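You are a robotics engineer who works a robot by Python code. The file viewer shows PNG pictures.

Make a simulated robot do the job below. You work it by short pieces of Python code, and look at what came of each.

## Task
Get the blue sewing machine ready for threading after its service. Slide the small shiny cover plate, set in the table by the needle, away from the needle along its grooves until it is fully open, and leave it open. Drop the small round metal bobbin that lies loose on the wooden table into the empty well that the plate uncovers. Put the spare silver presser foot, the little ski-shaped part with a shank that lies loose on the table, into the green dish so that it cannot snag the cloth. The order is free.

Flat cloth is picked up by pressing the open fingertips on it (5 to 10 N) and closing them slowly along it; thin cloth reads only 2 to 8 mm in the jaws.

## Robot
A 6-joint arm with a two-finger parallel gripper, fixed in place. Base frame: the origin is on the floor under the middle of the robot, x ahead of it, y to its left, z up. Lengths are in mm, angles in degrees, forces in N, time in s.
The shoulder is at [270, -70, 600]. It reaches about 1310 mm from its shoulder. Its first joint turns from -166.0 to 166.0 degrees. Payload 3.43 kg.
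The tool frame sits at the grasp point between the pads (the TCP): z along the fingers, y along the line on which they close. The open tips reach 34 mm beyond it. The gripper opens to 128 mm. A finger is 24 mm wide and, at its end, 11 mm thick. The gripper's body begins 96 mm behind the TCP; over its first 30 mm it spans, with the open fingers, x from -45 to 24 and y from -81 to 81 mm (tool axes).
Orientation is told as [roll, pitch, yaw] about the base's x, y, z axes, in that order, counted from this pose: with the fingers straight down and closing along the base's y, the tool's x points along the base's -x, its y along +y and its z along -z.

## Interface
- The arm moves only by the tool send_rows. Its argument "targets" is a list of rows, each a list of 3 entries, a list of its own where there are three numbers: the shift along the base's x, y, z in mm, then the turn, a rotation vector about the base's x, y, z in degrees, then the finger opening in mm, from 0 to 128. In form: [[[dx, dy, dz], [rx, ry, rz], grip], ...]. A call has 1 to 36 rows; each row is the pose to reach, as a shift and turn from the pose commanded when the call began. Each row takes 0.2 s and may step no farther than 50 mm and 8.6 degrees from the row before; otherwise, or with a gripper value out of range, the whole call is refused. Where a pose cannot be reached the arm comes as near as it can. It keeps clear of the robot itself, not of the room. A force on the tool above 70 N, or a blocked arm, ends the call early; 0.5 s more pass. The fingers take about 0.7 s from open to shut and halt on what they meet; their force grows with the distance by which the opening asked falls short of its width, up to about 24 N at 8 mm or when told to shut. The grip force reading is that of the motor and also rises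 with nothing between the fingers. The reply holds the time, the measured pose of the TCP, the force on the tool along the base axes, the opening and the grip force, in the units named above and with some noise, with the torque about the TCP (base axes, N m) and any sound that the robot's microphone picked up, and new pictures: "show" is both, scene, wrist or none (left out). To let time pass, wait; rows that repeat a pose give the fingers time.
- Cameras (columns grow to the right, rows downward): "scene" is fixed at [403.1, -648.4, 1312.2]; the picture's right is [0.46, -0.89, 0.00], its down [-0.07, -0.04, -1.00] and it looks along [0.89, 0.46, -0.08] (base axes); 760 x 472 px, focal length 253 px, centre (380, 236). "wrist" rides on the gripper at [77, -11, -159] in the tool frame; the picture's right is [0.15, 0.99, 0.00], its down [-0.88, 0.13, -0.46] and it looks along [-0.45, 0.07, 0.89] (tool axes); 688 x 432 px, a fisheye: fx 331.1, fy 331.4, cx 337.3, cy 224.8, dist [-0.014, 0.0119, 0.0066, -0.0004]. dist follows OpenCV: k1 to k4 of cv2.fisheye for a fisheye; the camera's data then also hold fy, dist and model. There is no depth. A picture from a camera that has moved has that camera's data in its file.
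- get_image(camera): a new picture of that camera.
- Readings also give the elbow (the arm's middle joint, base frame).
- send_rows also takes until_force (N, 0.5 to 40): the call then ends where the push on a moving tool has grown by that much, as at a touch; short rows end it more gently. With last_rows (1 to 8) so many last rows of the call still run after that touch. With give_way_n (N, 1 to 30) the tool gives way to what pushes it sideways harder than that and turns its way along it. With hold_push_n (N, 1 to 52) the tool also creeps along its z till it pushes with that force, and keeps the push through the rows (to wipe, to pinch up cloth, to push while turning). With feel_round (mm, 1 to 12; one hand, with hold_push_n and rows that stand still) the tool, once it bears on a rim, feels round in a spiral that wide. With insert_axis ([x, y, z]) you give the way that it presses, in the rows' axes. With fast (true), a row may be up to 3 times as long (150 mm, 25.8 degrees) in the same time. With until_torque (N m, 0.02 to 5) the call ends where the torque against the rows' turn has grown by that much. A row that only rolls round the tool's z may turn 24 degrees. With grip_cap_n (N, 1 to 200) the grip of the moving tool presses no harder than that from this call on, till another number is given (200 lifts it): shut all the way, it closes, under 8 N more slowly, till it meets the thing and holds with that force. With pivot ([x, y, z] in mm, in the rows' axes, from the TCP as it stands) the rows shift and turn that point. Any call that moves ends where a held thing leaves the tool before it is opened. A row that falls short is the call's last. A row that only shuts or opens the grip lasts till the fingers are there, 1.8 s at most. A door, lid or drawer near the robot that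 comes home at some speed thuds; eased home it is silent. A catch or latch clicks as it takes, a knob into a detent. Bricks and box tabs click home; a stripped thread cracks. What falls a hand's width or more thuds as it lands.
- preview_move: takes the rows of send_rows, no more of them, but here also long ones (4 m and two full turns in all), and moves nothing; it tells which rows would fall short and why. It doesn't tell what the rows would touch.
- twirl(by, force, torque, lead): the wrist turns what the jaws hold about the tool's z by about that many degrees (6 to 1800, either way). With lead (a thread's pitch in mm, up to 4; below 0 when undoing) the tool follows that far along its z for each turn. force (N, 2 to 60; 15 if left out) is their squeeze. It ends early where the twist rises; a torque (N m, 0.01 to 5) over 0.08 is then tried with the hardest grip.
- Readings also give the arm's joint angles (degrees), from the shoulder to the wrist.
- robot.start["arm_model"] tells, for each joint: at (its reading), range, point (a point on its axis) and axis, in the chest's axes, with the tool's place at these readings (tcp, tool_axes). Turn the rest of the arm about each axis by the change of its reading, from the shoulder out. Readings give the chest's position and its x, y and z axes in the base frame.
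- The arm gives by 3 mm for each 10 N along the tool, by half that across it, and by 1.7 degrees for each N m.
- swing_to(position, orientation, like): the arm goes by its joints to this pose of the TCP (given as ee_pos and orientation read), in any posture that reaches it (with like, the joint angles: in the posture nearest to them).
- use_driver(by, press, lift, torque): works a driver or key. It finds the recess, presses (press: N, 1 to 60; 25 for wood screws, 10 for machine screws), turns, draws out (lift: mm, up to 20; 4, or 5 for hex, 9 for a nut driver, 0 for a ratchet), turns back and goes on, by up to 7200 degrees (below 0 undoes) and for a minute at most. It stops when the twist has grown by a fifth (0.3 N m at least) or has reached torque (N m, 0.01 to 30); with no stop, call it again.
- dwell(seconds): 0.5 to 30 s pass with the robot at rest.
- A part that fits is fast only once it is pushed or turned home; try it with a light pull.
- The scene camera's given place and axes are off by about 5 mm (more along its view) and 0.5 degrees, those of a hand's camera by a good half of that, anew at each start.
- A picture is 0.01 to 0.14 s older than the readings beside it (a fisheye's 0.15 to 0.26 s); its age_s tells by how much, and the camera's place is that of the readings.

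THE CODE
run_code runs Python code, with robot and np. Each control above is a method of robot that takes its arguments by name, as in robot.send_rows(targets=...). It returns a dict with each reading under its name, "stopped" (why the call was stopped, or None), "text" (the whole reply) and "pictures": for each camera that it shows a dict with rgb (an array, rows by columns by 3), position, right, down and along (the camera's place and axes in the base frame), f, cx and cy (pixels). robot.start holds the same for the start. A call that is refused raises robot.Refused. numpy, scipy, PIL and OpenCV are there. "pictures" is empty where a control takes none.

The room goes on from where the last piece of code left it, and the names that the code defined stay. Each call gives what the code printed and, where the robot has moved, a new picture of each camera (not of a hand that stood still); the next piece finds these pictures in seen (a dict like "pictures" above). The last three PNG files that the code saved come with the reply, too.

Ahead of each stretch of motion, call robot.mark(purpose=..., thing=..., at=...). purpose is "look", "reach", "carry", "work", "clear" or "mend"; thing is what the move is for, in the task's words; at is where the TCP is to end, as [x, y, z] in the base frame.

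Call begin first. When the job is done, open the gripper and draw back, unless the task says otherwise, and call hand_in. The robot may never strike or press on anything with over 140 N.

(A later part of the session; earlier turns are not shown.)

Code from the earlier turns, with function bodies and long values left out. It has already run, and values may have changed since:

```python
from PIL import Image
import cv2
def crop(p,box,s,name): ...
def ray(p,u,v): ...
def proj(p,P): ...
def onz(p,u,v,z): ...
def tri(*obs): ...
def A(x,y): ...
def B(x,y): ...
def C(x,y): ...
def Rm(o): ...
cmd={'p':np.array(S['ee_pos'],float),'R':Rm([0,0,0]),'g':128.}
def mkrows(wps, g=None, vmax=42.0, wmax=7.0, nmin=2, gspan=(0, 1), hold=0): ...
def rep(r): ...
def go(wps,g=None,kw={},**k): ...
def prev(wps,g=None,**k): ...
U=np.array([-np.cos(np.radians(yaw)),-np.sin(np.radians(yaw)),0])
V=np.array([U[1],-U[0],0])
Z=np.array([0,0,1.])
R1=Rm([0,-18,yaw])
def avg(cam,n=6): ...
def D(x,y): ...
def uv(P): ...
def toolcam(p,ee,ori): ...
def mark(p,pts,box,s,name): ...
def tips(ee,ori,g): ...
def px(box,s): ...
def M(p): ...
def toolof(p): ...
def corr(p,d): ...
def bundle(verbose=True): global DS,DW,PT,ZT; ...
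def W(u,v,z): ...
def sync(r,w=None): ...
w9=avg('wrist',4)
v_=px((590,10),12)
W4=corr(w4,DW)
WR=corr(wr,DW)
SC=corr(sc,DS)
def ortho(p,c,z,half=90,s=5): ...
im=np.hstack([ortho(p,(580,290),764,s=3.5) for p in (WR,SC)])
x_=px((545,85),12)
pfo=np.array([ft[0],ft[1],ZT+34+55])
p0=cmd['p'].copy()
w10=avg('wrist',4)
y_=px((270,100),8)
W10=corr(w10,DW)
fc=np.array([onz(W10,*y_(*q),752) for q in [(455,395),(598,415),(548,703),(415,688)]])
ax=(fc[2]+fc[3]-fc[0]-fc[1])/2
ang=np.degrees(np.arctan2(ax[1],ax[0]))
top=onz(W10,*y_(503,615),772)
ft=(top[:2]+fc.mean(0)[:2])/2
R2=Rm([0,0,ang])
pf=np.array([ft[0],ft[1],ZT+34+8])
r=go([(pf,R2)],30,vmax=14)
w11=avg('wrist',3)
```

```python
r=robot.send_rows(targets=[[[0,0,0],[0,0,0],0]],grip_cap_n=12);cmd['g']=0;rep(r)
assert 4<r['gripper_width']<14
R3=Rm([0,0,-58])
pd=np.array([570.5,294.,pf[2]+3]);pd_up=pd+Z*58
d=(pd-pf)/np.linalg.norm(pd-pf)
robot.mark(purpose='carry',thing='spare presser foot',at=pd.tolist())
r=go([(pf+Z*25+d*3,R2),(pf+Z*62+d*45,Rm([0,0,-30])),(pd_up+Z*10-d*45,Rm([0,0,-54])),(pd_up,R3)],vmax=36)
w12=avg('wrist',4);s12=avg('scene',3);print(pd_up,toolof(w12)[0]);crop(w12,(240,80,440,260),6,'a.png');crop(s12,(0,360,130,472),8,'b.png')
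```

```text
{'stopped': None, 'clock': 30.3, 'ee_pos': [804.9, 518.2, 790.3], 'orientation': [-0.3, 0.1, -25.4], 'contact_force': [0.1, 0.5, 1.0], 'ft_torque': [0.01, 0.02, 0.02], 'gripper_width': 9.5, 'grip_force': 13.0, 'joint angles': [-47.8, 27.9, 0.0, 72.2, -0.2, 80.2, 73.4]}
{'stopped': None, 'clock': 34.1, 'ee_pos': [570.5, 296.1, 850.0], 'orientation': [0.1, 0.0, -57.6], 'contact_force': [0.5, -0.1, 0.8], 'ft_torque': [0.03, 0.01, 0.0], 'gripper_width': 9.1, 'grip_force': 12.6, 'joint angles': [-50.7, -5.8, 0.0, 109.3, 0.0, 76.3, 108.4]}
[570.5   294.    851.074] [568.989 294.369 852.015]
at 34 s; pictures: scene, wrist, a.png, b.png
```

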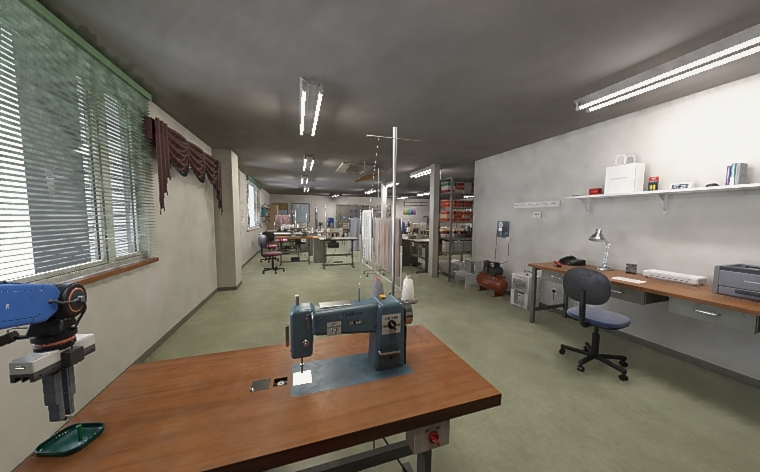

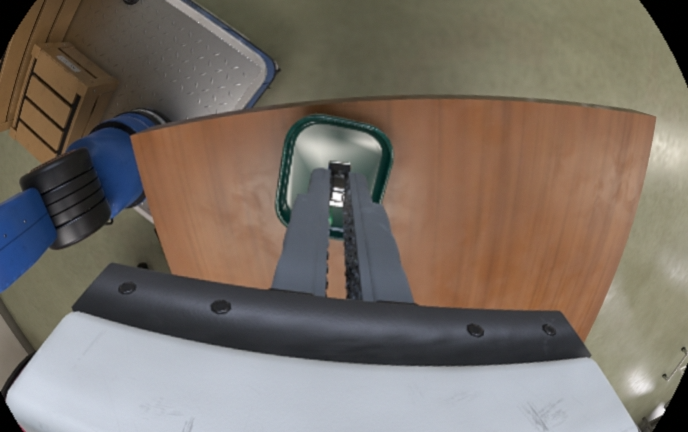

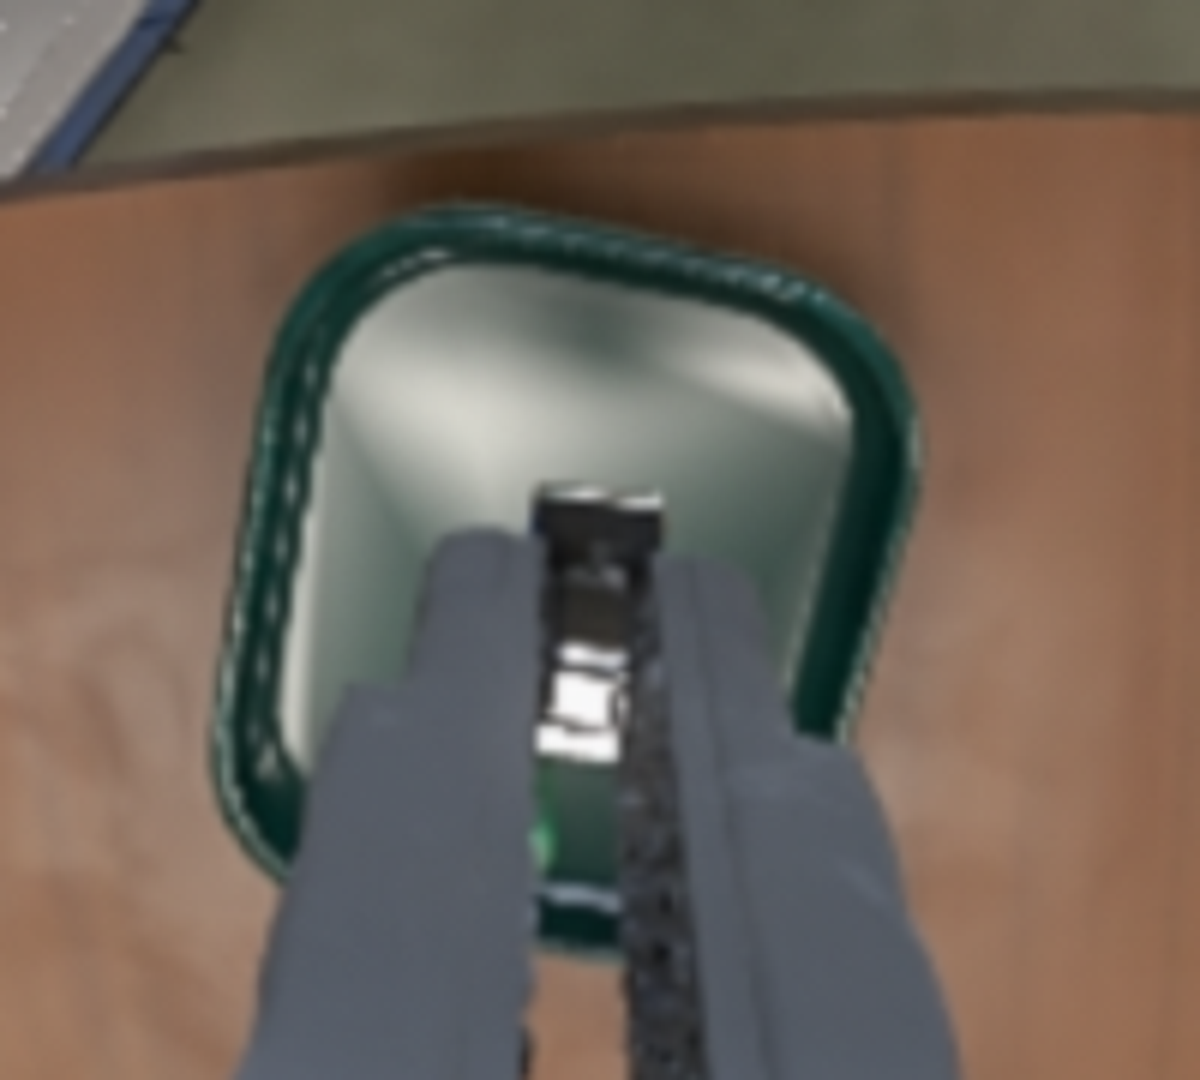

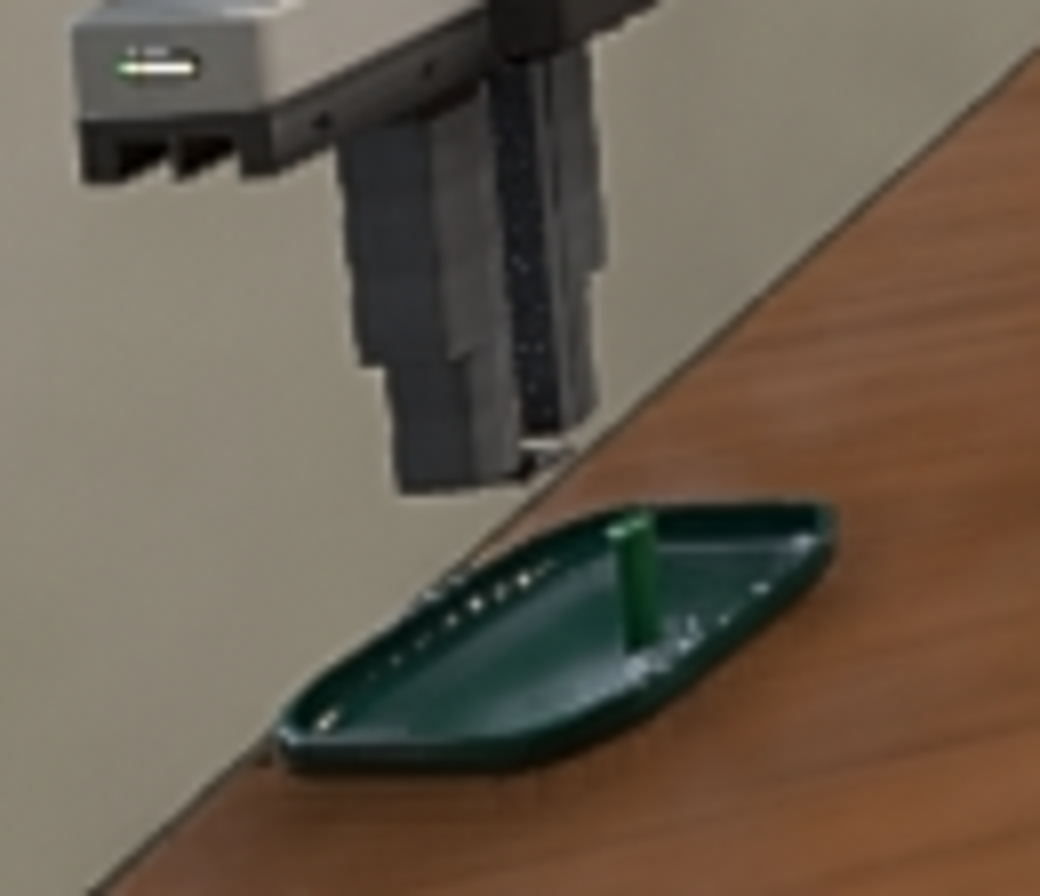

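```python
z_=px((240,80),6);W12=corr(w12,DW)
pg_=onz(W12,*z_(515,835),795.5);wall=onz(W12,*z_(625,278),752);l=onz(W12,*z_(250,500),764);rr=onz(W12,*z_(885,590),764)
e,R=toolof(w12)
for n,X in(('peg',pg_),('wall',wall),('l',l),('r',rr),('aim',pd)):print(n,X,(R.T@(X-e))[:2])
aim=(pg_+wall)/2;aim[:2]+=R[:2,0]*2; print(aim)
assert np.linalg.norm(aim[:2]-pd[:2])<9
cmd['p']=e*.7+.3*np.array(r['ee_pos'])
pd[:2]=aim[:2]
r=go([(pd+Z*9,R3)],vmax=16)
rows=[[[0,0,-2.*i],[0,0,0],0] for i in range(1,10)]
r=robot.send_rows(targets=rows,until_force=2.5);print(r['text'])
w13=avg('wrist',3);s13=avg('scene',3);print(pd,toolof(w13)[0]);crop(w13,(240,80,440,260),6,'a.png');crop(s13,(0,360,130,472),8,'b.png')
```

```text
peg [583.477 265.146 795.5  ] [-32.594  -3.471]
wall [555.469 319.53  752.   ] [28.216  1.867]
l [535.56 267.81 764.  ] [ -4.811 -42.592]
r [606.929 312.024 764.   ] [-5.606 41.361]
aim [570.5   294.    793.074] [-1.281  0.985]
[568.404 294.028 773.75 ]
{'stopped': None, 'clock': 35.4, 'ee_pos': [569.9, 294.5, 803.0], 'orientation': [0.0, 0.1, -58.2], 'contact_force': [0.6, 0.5, 0.2], 'ft_torque': [-0.01, 0.02, -0.03], 'gripper_width': 9.1, 'grip_force': 12.9, 'joint angles': [-50.7, -4.8, 0.0, 114.1, 0.1, 70.6, 108.9]}
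clock: 37.1
ee_pos: [570.6, 292.8, 794.6]
orientation: [0.0, 0.2, -58.2]
contact_force: [-0.7, 0.3, -0.4]
ft_torque: [0.0, 0.02, 0.02]
gripper_width: 9.1
grip_force: 13.1
joint angles: [-50.5, -4.8, 0.0, 115.1, 0.1, 69.6, 108.7]
elbow: [268.6, -73.4, 1170.7]
joints allow a turn about the tool's z of: [60.0, -280.0]
chest position: [269.8, -1.7, 597.4]
chest axes: [[1.0, 0.0, -0.0013], [0.0, 1.0, 0.0], [0.0013, 0.0, 1.0]]
stopped in row 6: the force on the tool changed by as much as was asked; the commanded pose now lies on the row's line, as far along as the tool got
[568.404 294.028 793.074] [569.219 291.58  795.149]
at 37 s; pictures: scene, wrist, a.png, b.png
```

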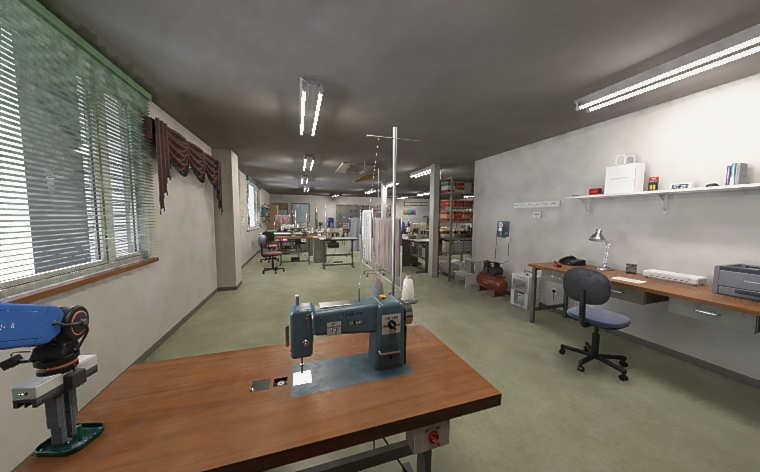

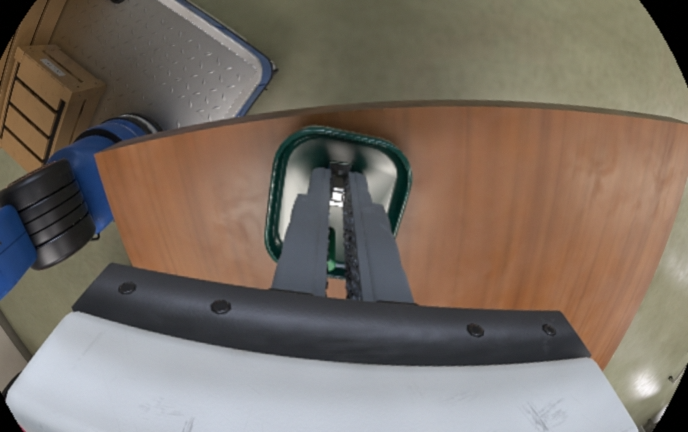

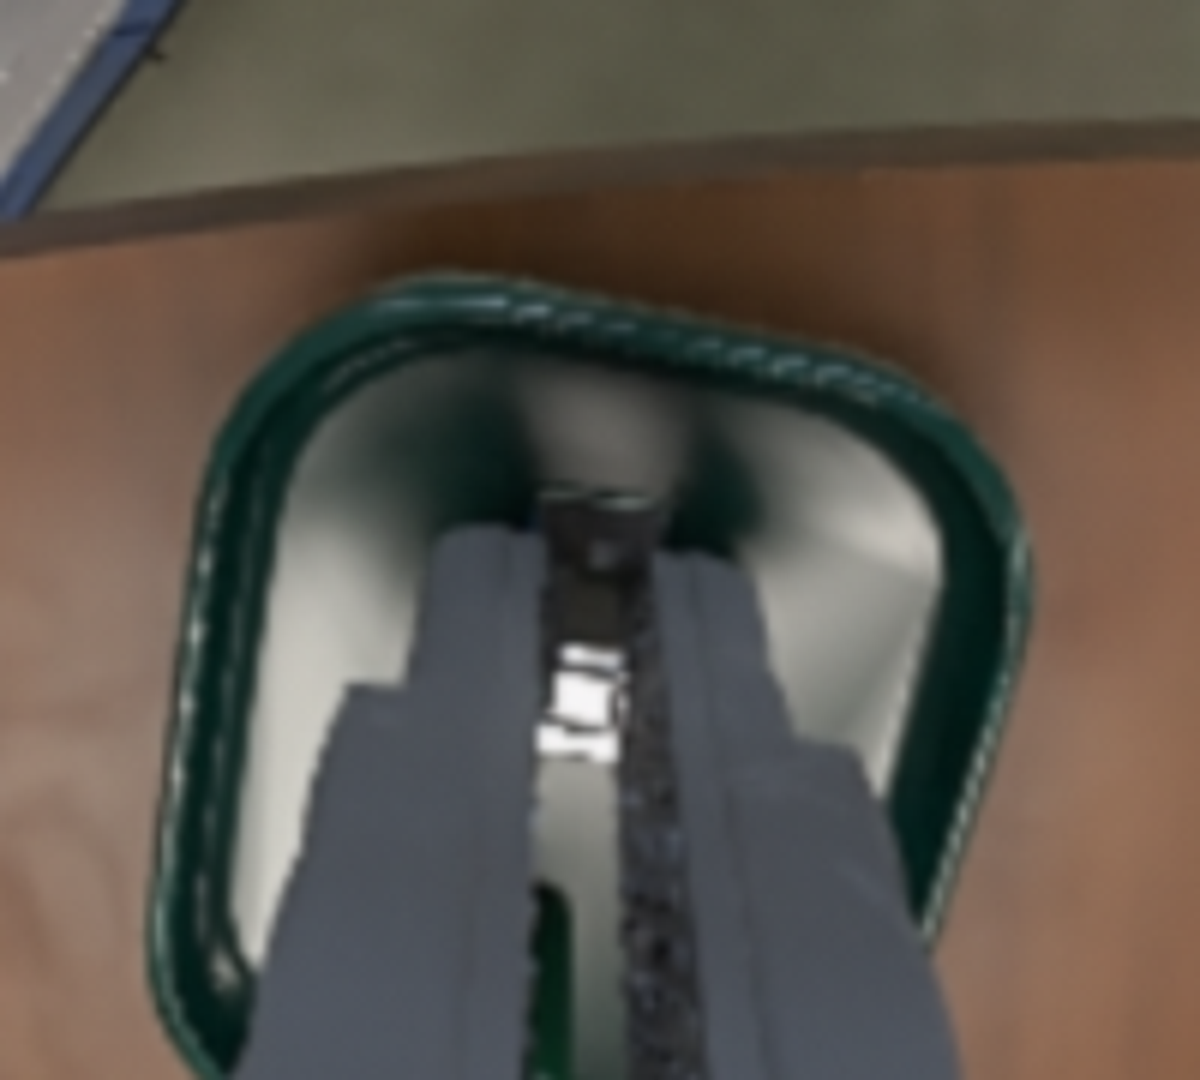

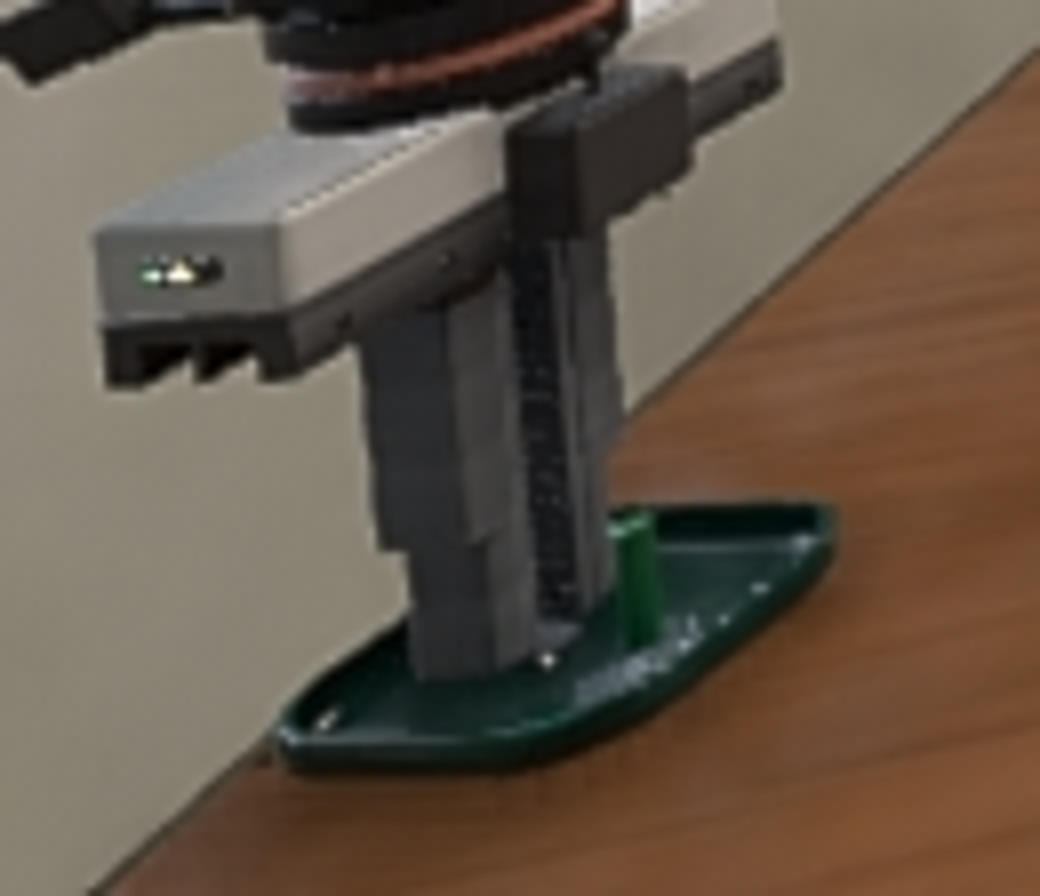

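```python
cmd['p']=np.array(r['ee_pos'],float);pe=cmd['p']+Z*130
robot.mark(purpose='clear',thing='spare presser foot',at=pe.tolist())
r=robot.send_rows(targets=[[[0,0,0],[0,0,0],30]]);cmd['g']=30;rep(r)
r=go([(pe,R3)],80,vmax=30,gspan=(.6,1))
w14=avg('wrist',3);s14=avg('scene',4);crop(w14,(250,80,430,220),6,'a.png');crop(s14,(20,400,130,472),9,'b.png');crop(s14,(240,270,440,420),6,'c.png')
```

```text
{'stopped': None, 'clock': 37.9, 'ee_pos': [570.8, 293.2, 794.5], 'orientation': [0.0, 0.2, -58.2], 'contact_force': [0.4, -0.1, 0.6], 'ft_torque': [-0.04, 0.02, 0.0], 'gripper_width': 30.1, 'grip_force': 0.0, 'joint angles': [-50.5, -4.7, 0.0, 115.0, 0.1, 69.6, 108.6]}
{'stopped': None, 'clock': 39.6, 'ee_pos': [568.2, 295.2, 925.3], 'orientation': [0.2, 0.1, -58.2], 'contact_force': [0.2, 0.0, 0.9], 'ft_torque': [0.01, -0.01, 0.01], 'gripper_width': 80.3, 'grip_force': 0.0, 'joint angles': [-50.9, -6.4, 0.0, 101.1, -0.1, 85.1, 109.0]}
at 40 s; pictures: scene, wrist, a.png, b.png, c.png
```

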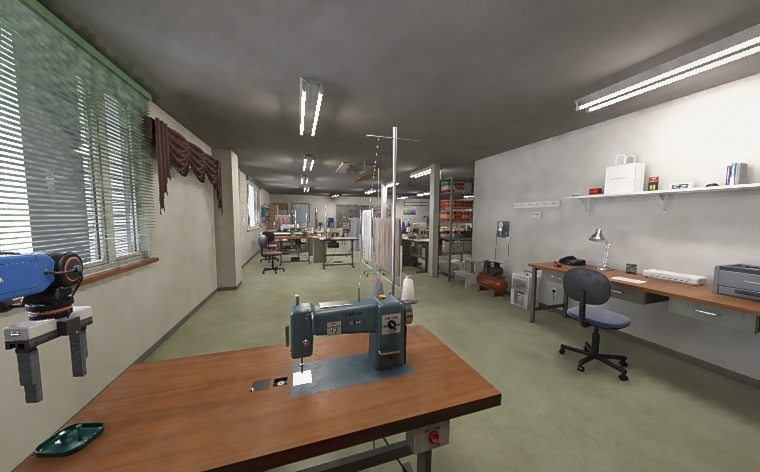

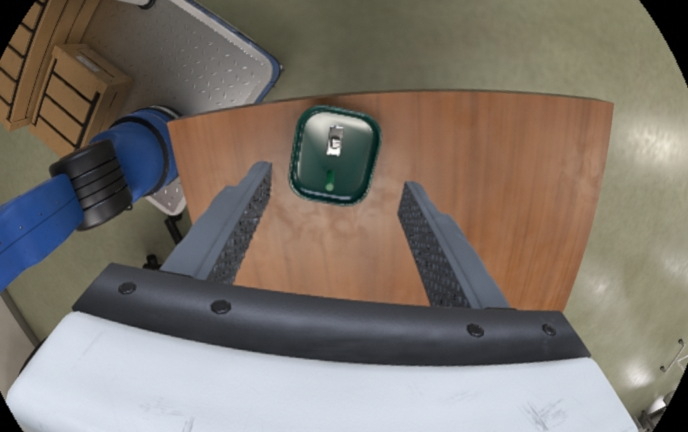

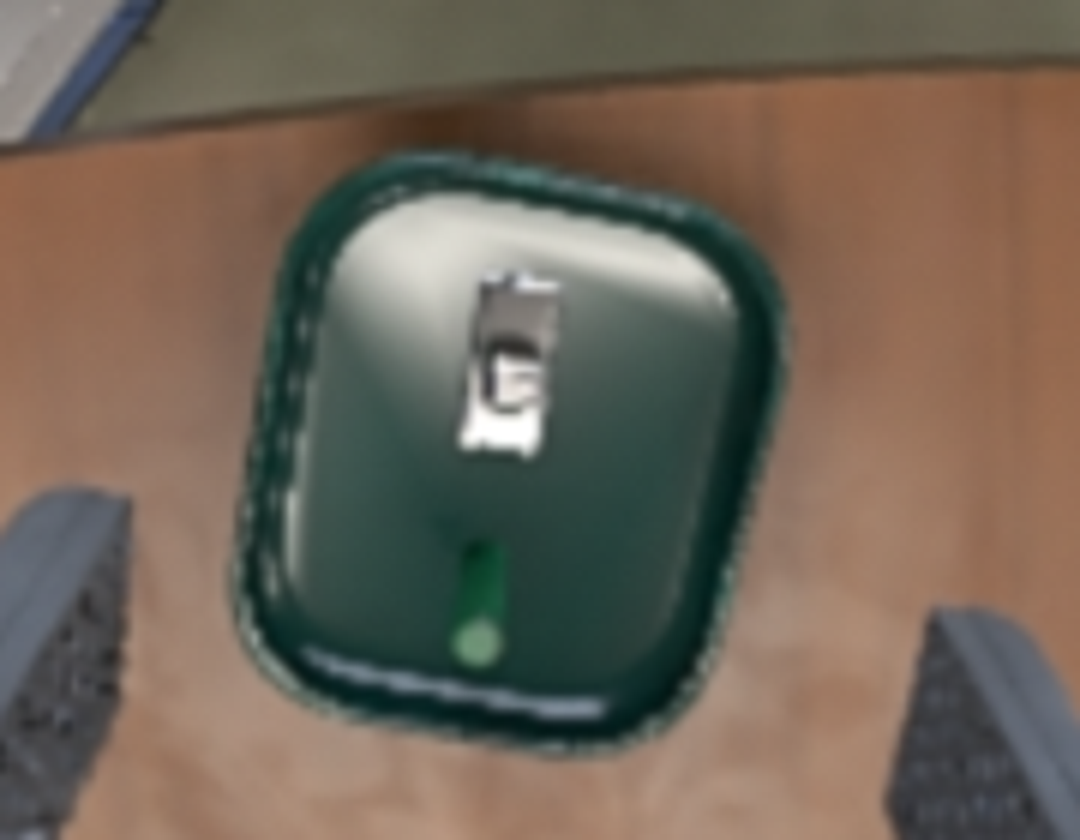

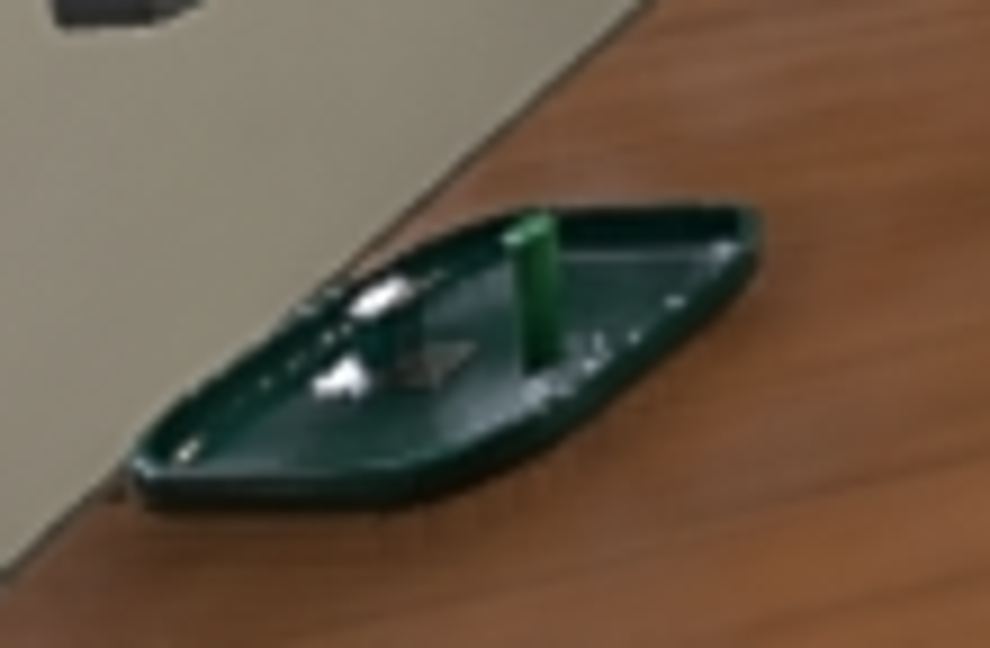

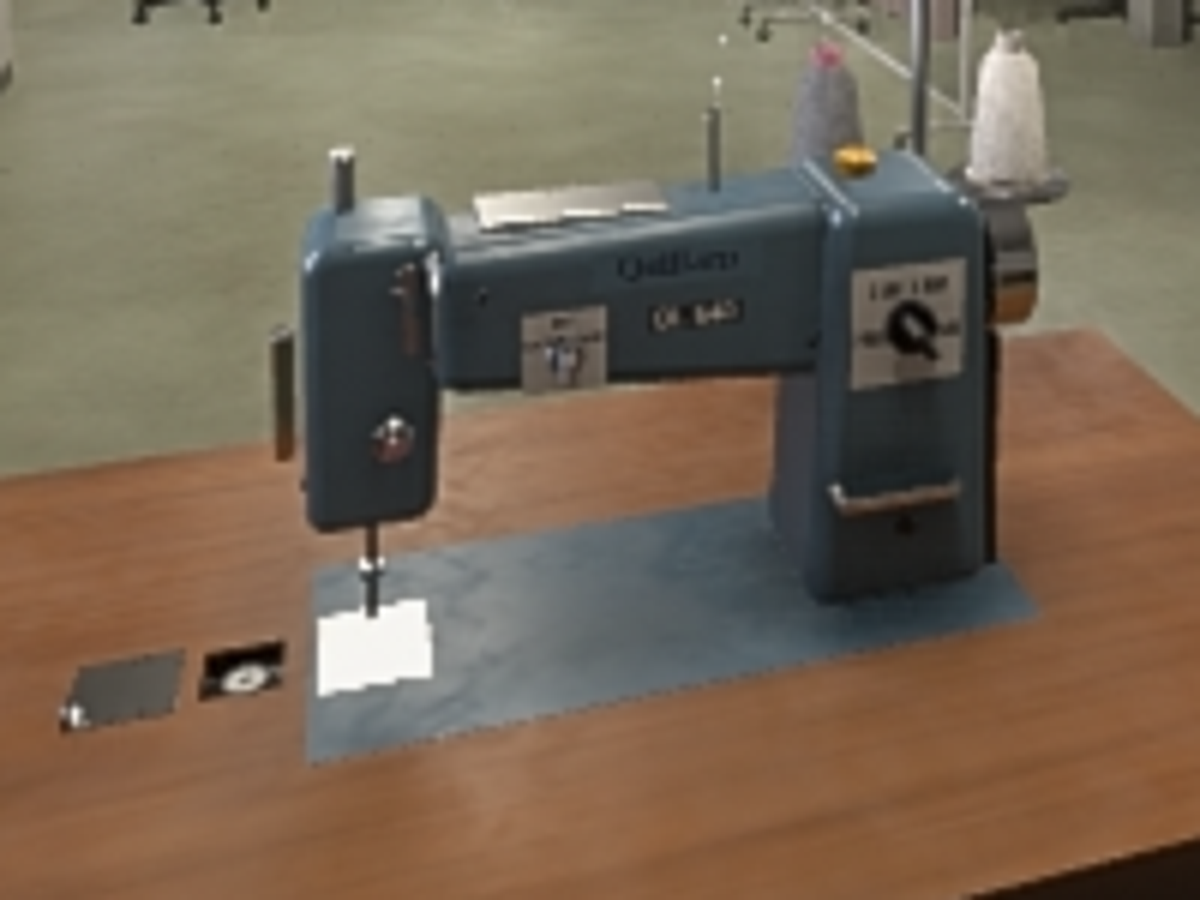

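Request:
hand_in()

```text
Handed in.
```

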